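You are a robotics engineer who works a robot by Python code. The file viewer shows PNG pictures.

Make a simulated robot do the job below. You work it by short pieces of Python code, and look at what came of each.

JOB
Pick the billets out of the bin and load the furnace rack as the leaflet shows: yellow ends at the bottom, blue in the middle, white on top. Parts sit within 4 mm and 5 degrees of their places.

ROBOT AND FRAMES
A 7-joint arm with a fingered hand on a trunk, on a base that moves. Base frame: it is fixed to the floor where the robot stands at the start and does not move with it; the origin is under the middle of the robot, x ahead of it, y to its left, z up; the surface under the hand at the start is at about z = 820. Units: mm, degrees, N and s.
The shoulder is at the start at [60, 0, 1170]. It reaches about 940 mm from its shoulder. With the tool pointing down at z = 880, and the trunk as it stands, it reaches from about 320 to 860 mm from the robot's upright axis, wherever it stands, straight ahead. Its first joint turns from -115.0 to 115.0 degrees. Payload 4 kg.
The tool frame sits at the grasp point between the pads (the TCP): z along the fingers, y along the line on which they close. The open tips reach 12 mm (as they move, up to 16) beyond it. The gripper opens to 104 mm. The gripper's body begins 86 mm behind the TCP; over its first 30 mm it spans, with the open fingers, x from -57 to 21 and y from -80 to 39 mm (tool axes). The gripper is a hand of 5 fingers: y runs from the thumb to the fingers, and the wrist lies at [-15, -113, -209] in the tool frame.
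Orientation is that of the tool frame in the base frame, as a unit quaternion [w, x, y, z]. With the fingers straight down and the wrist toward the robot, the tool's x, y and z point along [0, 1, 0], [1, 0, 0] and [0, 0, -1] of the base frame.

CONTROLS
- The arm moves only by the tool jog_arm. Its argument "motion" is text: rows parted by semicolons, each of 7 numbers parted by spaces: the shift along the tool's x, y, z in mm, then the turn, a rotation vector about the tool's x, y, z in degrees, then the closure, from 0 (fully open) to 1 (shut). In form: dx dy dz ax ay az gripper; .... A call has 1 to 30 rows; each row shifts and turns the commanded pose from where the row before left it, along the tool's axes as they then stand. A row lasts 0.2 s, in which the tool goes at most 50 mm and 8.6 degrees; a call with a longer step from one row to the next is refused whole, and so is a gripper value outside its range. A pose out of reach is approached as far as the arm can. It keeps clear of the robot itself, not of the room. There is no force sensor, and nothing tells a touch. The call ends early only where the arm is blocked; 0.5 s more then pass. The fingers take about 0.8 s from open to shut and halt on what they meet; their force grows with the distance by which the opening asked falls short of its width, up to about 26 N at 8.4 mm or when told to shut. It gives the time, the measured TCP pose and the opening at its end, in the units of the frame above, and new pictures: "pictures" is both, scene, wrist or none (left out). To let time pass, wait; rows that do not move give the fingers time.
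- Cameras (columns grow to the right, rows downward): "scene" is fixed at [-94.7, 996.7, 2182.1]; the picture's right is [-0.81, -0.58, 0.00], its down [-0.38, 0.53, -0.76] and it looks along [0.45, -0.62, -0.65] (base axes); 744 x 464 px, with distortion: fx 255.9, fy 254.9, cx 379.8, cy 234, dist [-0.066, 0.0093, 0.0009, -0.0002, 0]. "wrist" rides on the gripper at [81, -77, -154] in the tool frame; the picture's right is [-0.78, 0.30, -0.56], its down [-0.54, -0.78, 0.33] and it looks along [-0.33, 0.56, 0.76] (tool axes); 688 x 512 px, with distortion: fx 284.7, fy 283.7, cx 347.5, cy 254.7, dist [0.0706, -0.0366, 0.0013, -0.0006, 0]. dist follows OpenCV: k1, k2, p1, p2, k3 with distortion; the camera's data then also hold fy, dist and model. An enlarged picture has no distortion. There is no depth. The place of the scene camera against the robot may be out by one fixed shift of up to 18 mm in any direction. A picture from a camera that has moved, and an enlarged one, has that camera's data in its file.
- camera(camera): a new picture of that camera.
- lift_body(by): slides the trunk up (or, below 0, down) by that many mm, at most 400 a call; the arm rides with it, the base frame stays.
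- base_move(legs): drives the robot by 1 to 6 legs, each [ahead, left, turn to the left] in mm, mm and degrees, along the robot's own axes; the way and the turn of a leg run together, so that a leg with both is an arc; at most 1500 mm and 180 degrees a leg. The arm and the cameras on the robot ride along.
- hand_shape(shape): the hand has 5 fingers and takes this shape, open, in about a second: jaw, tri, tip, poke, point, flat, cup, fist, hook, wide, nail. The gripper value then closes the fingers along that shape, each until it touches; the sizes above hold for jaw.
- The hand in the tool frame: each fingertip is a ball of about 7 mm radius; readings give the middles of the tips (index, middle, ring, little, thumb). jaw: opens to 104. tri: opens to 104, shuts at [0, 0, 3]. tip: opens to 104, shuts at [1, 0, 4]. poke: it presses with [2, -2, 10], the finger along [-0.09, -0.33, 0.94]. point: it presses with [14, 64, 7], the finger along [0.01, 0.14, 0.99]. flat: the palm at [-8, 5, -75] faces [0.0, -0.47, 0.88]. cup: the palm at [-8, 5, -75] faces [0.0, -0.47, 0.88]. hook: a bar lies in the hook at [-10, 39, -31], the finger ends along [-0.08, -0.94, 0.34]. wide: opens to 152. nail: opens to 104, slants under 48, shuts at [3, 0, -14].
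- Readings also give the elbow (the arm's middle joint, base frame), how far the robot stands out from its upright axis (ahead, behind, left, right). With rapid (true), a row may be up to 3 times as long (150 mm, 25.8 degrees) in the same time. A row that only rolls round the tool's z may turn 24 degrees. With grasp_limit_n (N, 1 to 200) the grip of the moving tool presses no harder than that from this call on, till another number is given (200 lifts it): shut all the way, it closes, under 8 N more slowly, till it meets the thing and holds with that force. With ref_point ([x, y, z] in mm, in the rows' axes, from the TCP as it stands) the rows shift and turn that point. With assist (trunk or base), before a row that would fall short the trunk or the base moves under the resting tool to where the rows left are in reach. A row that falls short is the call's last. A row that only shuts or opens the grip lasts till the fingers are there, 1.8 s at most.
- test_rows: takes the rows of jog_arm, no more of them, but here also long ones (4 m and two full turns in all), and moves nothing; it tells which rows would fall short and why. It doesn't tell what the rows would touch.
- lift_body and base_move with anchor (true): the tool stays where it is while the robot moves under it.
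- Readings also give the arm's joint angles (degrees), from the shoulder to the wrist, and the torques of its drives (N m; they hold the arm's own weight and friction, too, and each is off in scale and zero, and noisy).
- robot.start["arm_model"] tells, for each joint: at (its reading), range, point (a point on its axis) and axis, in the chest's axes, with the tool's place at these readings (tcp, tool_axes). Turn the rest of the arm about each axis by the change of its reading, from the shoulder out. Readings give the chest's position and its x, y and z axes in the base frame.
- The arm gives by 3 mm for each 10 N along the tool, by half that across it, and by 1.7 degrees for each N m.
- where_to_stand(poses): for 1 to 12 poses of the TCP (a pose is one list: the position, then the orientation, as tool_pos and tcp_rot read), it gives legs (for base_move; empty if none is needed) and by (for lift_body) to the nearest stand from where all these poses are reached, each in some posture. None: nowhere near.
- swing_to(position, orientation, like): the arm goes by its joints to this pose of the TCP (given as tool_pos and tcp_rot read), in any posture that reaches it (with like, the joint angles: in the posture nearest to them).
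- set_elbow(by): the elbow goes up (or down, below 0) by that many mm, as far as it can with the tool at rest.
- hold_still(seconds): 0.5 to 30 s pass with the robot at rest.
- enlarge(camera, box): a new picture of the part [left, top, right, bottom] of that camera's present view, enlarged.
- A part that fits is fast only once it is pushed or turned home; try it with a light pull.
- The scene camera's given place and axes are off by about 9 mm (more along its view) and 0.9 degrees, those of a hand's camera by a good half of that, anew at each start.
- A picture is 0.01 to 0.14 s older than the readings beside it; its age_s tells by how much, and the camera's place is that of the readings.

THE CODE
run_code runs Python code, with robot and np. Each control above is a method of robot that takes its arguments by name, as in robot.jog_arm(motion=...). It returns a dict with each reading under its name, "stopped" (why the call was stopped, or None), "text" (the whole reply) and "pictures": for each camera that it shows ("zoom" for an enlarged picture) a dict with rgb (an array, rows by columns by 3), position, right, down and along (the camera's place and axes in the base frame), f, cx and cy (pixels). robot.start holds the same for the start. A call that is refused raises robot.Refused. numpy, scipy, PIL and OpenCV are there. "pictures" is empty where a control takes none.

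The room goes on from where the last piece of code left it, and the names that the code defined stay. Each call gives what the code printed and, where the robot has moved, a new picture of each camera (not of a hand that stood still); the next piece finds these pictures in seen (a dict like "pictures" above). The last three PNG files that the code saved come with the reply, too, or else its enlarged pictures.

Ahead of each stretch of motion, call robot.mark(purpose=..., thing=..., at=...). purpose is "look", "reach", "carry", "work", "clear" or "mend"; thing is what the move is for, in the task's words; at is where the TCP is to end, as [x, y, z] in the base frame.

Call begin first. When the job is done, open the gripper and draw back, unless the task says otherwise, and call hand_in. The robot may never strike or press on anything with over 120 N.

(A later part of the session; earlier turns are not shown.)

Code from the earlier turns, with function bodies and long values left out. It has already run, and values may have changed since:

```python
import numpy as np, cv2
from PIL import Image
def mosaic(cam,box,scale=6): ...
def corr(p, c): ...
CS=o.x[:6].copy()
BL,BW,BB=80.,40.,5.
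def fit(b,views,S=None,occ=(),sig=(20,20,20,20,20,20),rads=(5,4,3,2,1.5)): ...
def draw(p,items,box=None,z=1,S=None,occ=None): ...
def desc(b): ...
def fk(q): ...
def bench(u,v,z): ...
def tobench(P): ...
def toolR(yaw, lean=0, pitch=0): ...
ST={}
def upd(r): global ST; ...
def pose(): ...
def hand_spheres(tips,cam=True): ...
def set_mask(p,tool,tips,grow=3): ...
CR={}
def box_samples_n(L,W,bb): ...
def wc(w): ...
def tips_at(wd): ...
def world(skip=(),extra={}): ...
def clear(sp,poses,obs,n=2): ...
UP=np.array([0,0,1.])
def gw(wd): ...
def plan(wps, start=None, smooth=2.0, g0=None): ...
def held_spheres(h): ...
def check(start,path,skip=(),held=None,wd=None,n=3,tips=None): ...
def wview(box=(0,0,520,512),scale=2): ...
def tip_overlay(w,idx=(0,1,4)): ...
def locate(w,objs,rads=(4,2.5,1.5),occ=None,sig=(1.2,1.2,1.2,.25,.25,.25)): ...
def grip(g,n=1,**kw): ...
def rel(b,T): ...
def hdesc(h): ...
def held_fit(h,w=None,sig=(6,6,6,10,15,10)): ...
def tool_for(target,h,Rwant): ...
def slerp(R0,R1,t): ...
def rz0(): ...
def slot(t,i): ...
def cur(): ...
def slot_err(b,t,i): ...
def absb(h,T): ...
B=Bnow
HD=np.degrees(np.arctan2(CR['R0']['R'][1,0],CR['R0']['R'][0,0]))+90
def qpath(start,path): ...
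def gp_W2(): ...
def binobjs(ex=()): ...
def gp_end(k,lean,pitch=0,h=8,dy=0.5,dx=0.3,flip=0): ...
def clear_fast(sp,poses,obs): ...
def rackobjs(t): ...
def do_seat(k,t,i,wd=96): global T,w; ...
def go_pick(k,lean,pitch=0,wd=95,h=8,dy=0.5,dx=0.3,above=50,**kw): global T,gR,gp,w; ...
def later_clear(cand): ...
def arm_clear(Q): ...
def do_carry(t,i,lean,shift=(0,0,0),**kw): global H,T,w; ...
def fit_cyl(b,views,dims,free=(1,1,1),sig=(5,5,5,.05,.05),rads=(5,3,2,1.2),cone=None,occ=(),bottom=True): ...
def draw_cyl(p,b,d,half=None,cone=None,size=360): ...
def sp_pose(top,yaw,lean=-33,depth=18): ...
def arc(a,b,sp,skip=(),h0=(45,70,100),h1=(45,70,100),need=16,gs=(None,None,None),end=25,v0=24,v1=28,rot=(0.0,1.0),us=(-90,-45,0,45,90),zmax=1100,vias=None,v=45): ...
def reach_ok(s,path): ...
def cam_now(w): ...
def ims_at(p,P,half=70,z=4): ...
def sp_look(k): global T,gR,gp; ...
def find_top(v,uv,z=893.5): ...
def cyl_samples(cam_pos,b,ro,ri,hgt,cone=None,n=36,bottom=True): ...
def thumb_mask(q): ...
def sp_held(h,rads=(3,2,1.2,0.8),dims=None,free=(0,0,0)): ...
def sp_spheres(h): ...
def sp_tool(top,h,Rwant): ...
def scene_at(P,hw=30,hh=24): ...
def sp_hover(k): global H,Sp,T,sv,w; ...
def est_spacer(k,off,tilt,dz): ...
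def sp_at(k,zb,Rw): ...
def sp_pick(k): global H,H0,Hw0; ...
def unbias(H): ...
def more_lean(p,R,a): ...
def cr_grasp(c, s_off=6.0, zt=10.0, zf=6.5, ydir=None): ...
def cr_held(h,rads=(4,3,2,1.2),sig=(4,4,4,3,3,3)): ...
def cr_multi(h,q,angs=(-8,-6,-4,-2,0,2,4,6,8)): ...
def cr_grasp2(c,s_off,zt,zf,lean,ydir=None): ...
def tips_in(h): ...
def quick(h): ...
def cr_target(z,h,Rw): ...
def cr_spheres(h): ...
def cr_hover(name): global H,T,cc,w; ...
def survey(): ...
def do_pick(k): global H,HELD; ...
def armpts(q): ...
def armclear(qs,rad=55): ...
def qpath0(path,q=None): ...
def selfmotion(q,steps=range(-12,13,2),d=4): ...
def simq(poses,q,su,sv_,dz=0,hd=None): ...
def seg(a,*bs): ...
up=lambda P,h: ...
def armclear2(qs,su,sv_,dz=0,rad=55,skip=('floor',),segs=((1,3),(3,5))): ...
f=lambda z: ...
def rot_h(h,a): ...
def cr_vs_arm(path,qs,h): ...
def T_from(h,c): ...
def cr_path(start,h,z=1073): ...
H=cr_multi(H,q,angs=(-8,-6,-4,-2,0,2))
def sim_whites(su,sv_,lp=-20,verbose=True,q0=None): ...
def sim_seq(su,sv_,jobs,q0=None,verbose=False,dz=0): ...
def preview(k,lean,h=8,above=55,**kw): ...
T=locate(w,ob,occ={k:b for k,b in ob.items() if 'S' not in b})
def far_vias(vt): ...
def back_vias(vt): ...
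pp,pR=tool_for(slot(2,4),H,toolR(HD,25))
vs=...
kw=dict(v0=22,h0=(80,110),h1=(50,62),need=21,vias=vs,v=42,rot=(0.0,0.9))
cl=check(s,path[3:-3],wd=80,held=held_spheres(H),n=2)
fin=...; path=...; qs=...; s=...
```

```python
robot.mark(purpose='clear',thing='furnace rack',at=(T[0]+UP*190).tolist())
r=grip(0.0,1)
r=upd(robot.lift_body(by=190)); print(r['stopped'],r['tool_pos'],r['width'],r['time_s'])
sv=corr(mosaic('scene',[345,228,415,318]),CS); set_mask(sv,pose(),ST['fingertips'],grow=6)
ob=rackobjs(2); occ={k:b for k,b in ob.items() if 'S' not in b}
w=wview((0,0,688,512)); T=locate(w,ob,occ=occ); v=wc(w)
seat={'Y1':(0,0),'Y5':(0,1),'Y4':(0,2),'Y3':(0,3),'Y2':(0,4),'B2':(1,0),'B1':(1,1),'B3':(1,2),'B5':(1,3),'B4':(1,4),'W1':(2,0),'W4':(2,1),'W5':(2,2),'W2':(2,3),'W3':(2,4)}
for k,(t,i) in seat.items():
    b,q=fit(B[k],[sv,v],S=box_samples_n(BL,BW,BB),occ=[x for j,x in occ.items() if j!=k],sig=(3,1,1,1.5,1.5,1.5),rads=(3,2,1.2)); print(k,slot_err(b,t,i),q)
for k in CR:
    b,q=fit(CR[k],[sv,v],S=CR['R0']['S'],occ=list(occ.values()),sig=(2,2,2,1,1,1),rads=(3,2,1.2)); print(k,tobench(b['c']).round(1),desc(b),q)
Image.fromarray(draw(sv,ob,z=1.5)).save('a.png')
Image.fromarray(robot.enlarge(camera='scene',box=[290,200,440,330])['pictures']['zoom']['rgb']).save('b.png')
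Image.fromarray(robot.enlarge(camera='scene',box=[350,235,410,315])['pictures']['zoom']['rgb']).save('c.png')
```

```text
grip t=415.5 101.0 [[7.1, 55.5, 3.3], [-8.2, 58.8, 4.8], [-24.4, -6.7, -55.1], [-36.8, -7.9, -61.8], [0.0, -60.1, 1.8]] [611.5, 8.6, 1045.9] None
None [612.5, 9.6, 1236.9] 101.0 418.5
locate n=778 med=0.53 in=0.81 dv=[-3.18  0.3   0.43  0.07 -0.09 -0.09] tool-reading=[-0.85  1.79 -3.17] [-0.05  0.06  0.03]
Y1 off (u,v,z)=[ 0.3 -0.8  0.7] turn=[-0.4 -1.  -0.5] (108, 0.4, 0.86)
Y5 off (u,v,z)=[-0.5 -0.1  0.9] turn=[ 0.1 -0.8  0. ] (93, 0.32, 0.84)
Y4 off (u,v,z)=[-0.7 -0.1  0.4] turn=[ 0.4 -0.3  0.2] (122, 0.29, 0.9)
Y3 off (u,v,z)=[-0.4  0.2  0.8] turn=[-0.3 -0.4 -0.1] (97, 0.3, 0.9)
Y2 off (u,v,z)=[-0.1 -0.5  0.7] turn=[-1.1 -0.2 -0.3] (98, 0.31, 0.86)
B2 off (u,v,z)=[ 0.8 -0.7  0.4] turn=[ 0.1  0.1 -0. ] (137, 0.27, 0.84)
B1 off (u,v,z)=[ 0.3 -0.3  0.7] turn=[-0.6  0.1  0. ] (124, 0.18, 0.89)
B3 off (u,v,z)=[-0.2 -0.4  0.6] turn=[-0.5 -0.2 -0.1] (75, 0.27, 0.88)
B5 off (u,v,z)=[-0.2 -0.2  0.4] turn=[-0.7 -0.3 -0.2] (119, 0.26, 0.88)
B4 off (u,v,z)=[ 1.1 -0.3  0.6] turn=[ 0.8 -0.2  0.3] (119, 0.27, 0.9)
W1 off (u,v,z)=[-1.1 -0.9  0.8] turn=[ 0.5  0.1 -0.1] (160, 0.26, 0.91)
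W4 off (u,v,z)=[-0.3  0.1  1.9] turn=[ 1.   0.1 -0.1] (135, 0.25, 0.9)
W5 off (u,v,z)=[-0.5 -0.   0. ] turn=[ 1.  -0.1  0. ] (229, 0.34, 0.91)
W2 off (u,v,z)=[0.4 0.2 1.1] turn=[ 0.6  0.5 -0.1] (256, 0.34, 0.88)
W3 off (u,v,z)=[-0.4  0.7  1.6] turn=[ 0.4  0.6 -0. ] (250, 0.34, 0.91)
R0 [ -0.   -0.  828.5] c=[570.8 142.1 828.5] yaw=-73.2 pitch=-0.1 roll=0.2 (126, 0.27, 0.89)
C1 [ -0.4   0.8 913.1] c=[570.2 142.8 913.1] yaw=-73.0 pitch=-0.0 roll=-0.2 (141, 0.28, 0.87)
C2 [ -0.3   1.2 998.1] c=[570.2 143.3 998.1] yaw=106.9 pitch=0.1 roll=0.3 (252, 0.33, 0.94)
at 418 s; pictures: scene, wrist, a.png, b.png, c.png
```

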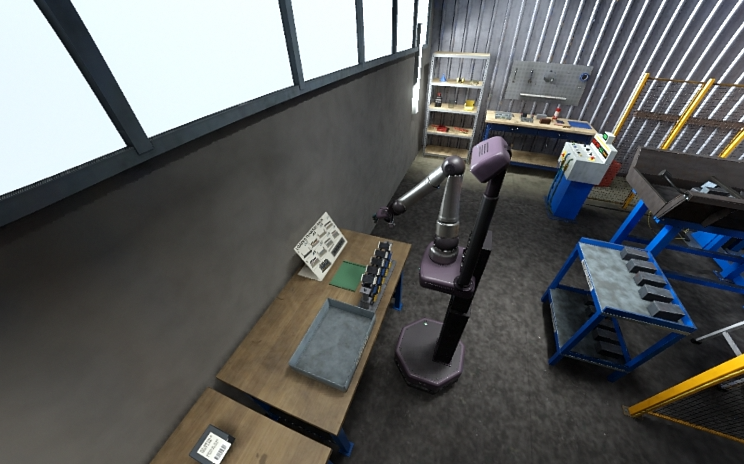

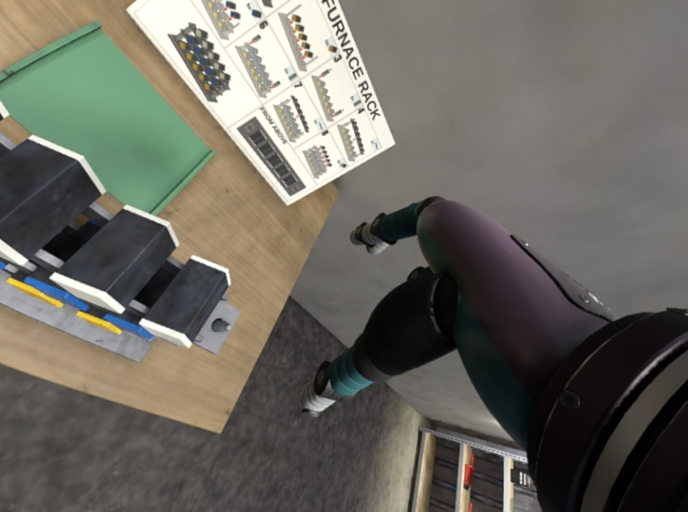

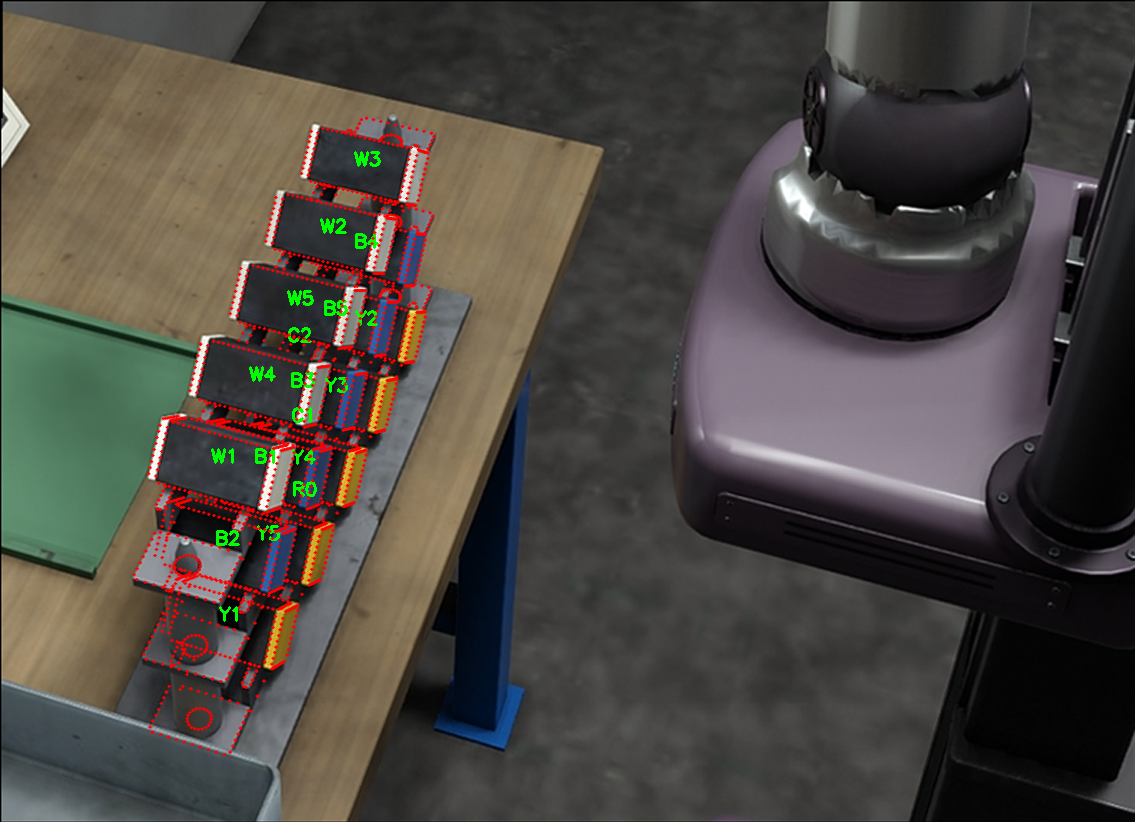

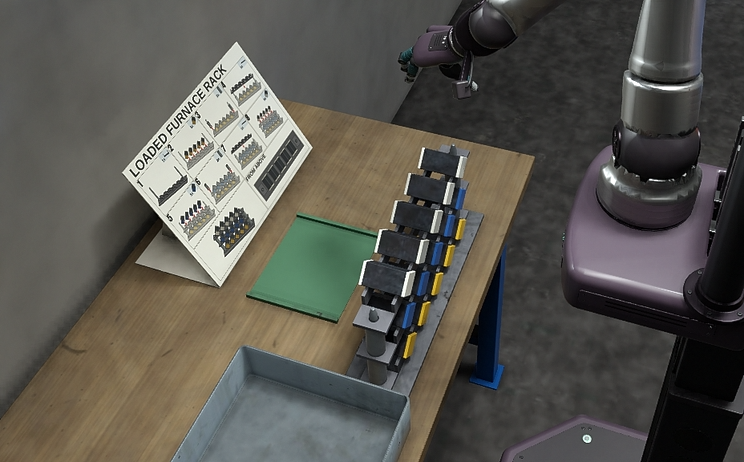

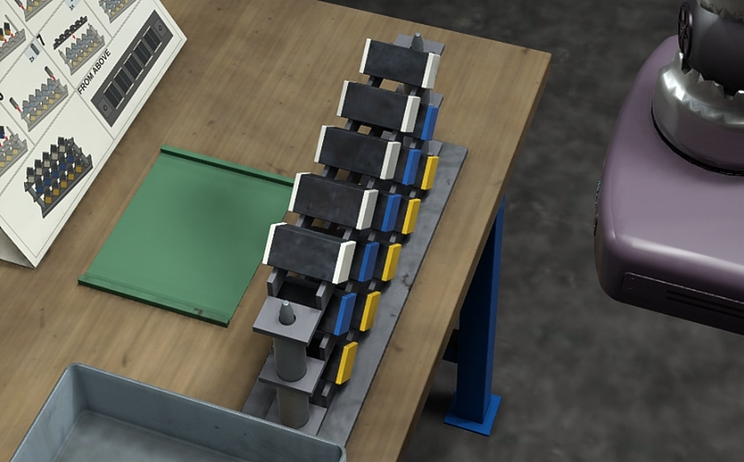

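```python
a=robot.start['pictures']['scene']['rgb']; b=robot.camera(camera='scene')['pictures']['scene']['rgb']
box=(slice(200,400),slice(270,430)); f=lambda x:cv2.resize(np.ascontiguousarray(x[box]),None,fx=3,fy=3,interpolation=cv2.INTER_CUBIC)
d=np.clip(np.abs(a.astype(int)-b.astype(int))*3,0,255).astype(np.uint8)
Image.fromarray(np.hstack([f(a),f(b),f(d)])).save('a.png'); Image.fromarray(d).save('b.png')
```

```text
at 418 s; pictures: a.png, b.png
```

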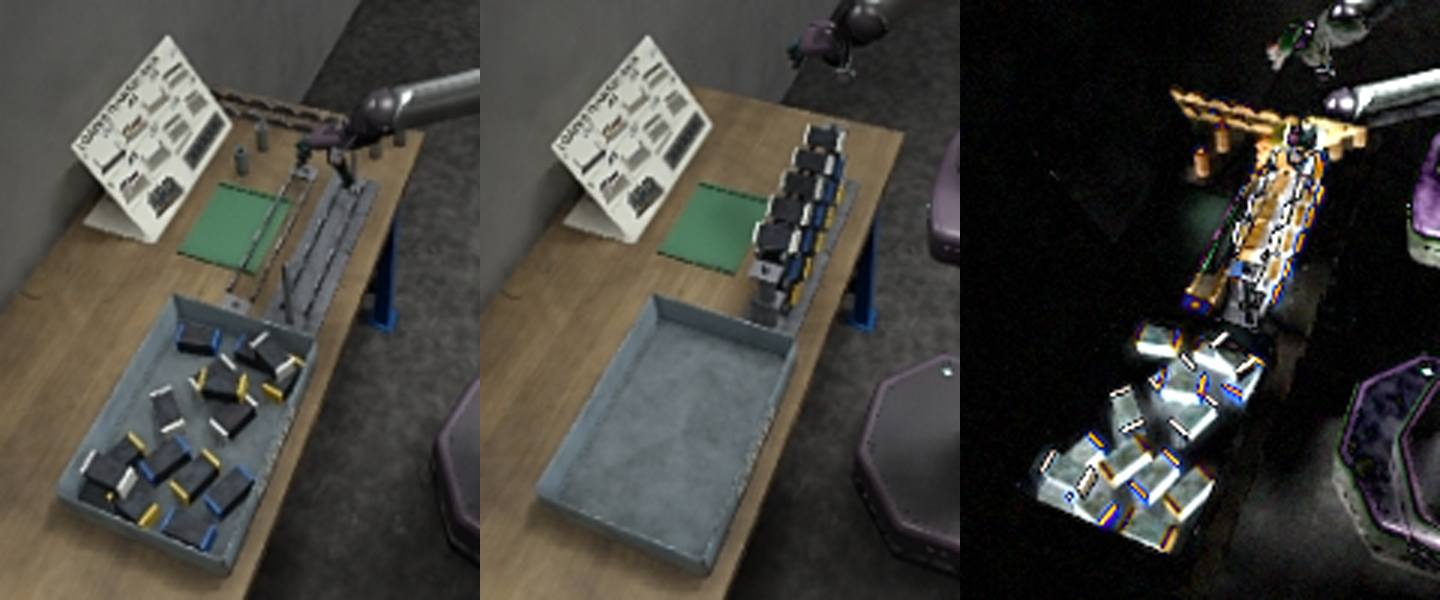

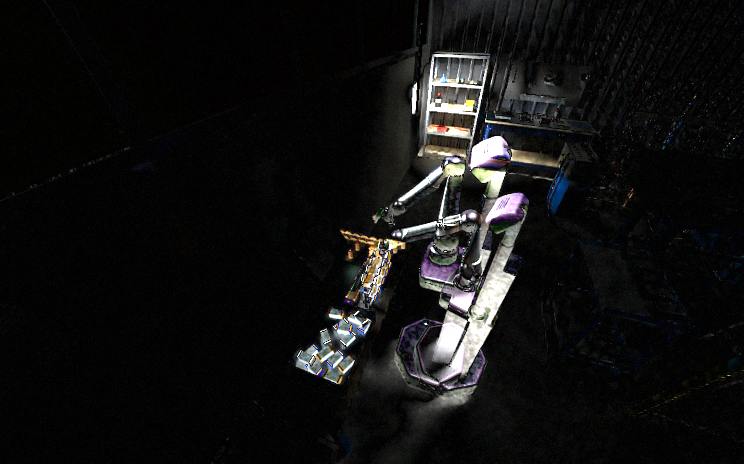

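```python
box=(slice(30,190),slice(390,610)); Image.fromarray(np.hstack([f(a),f(b)])).save('a.png')
```

```text
at 418 s; pictures: a.png
```

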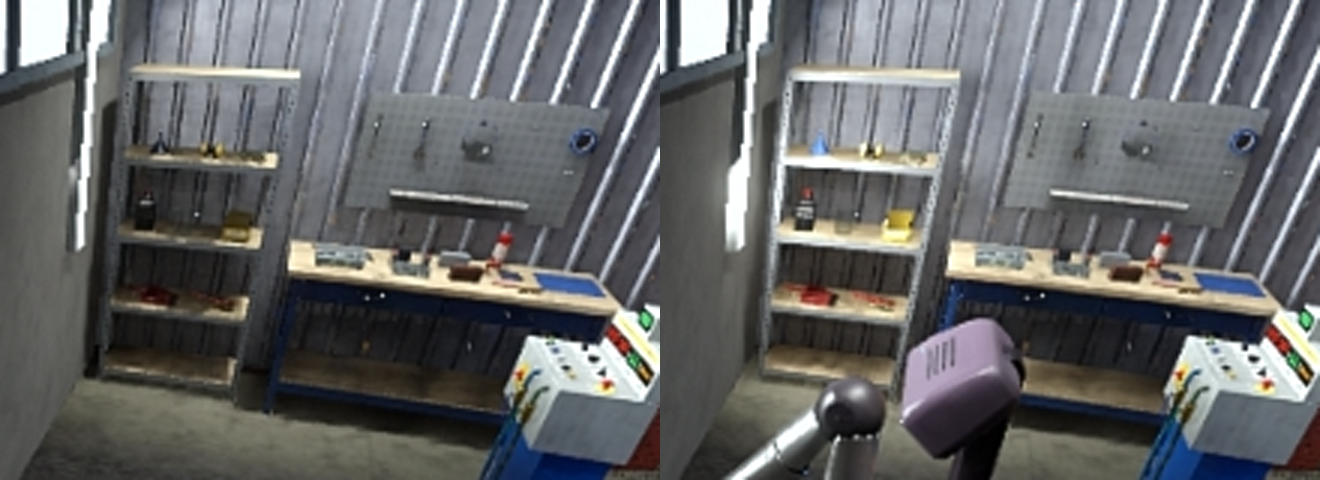

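Request:
hand_in()

```text
Handed in.
```

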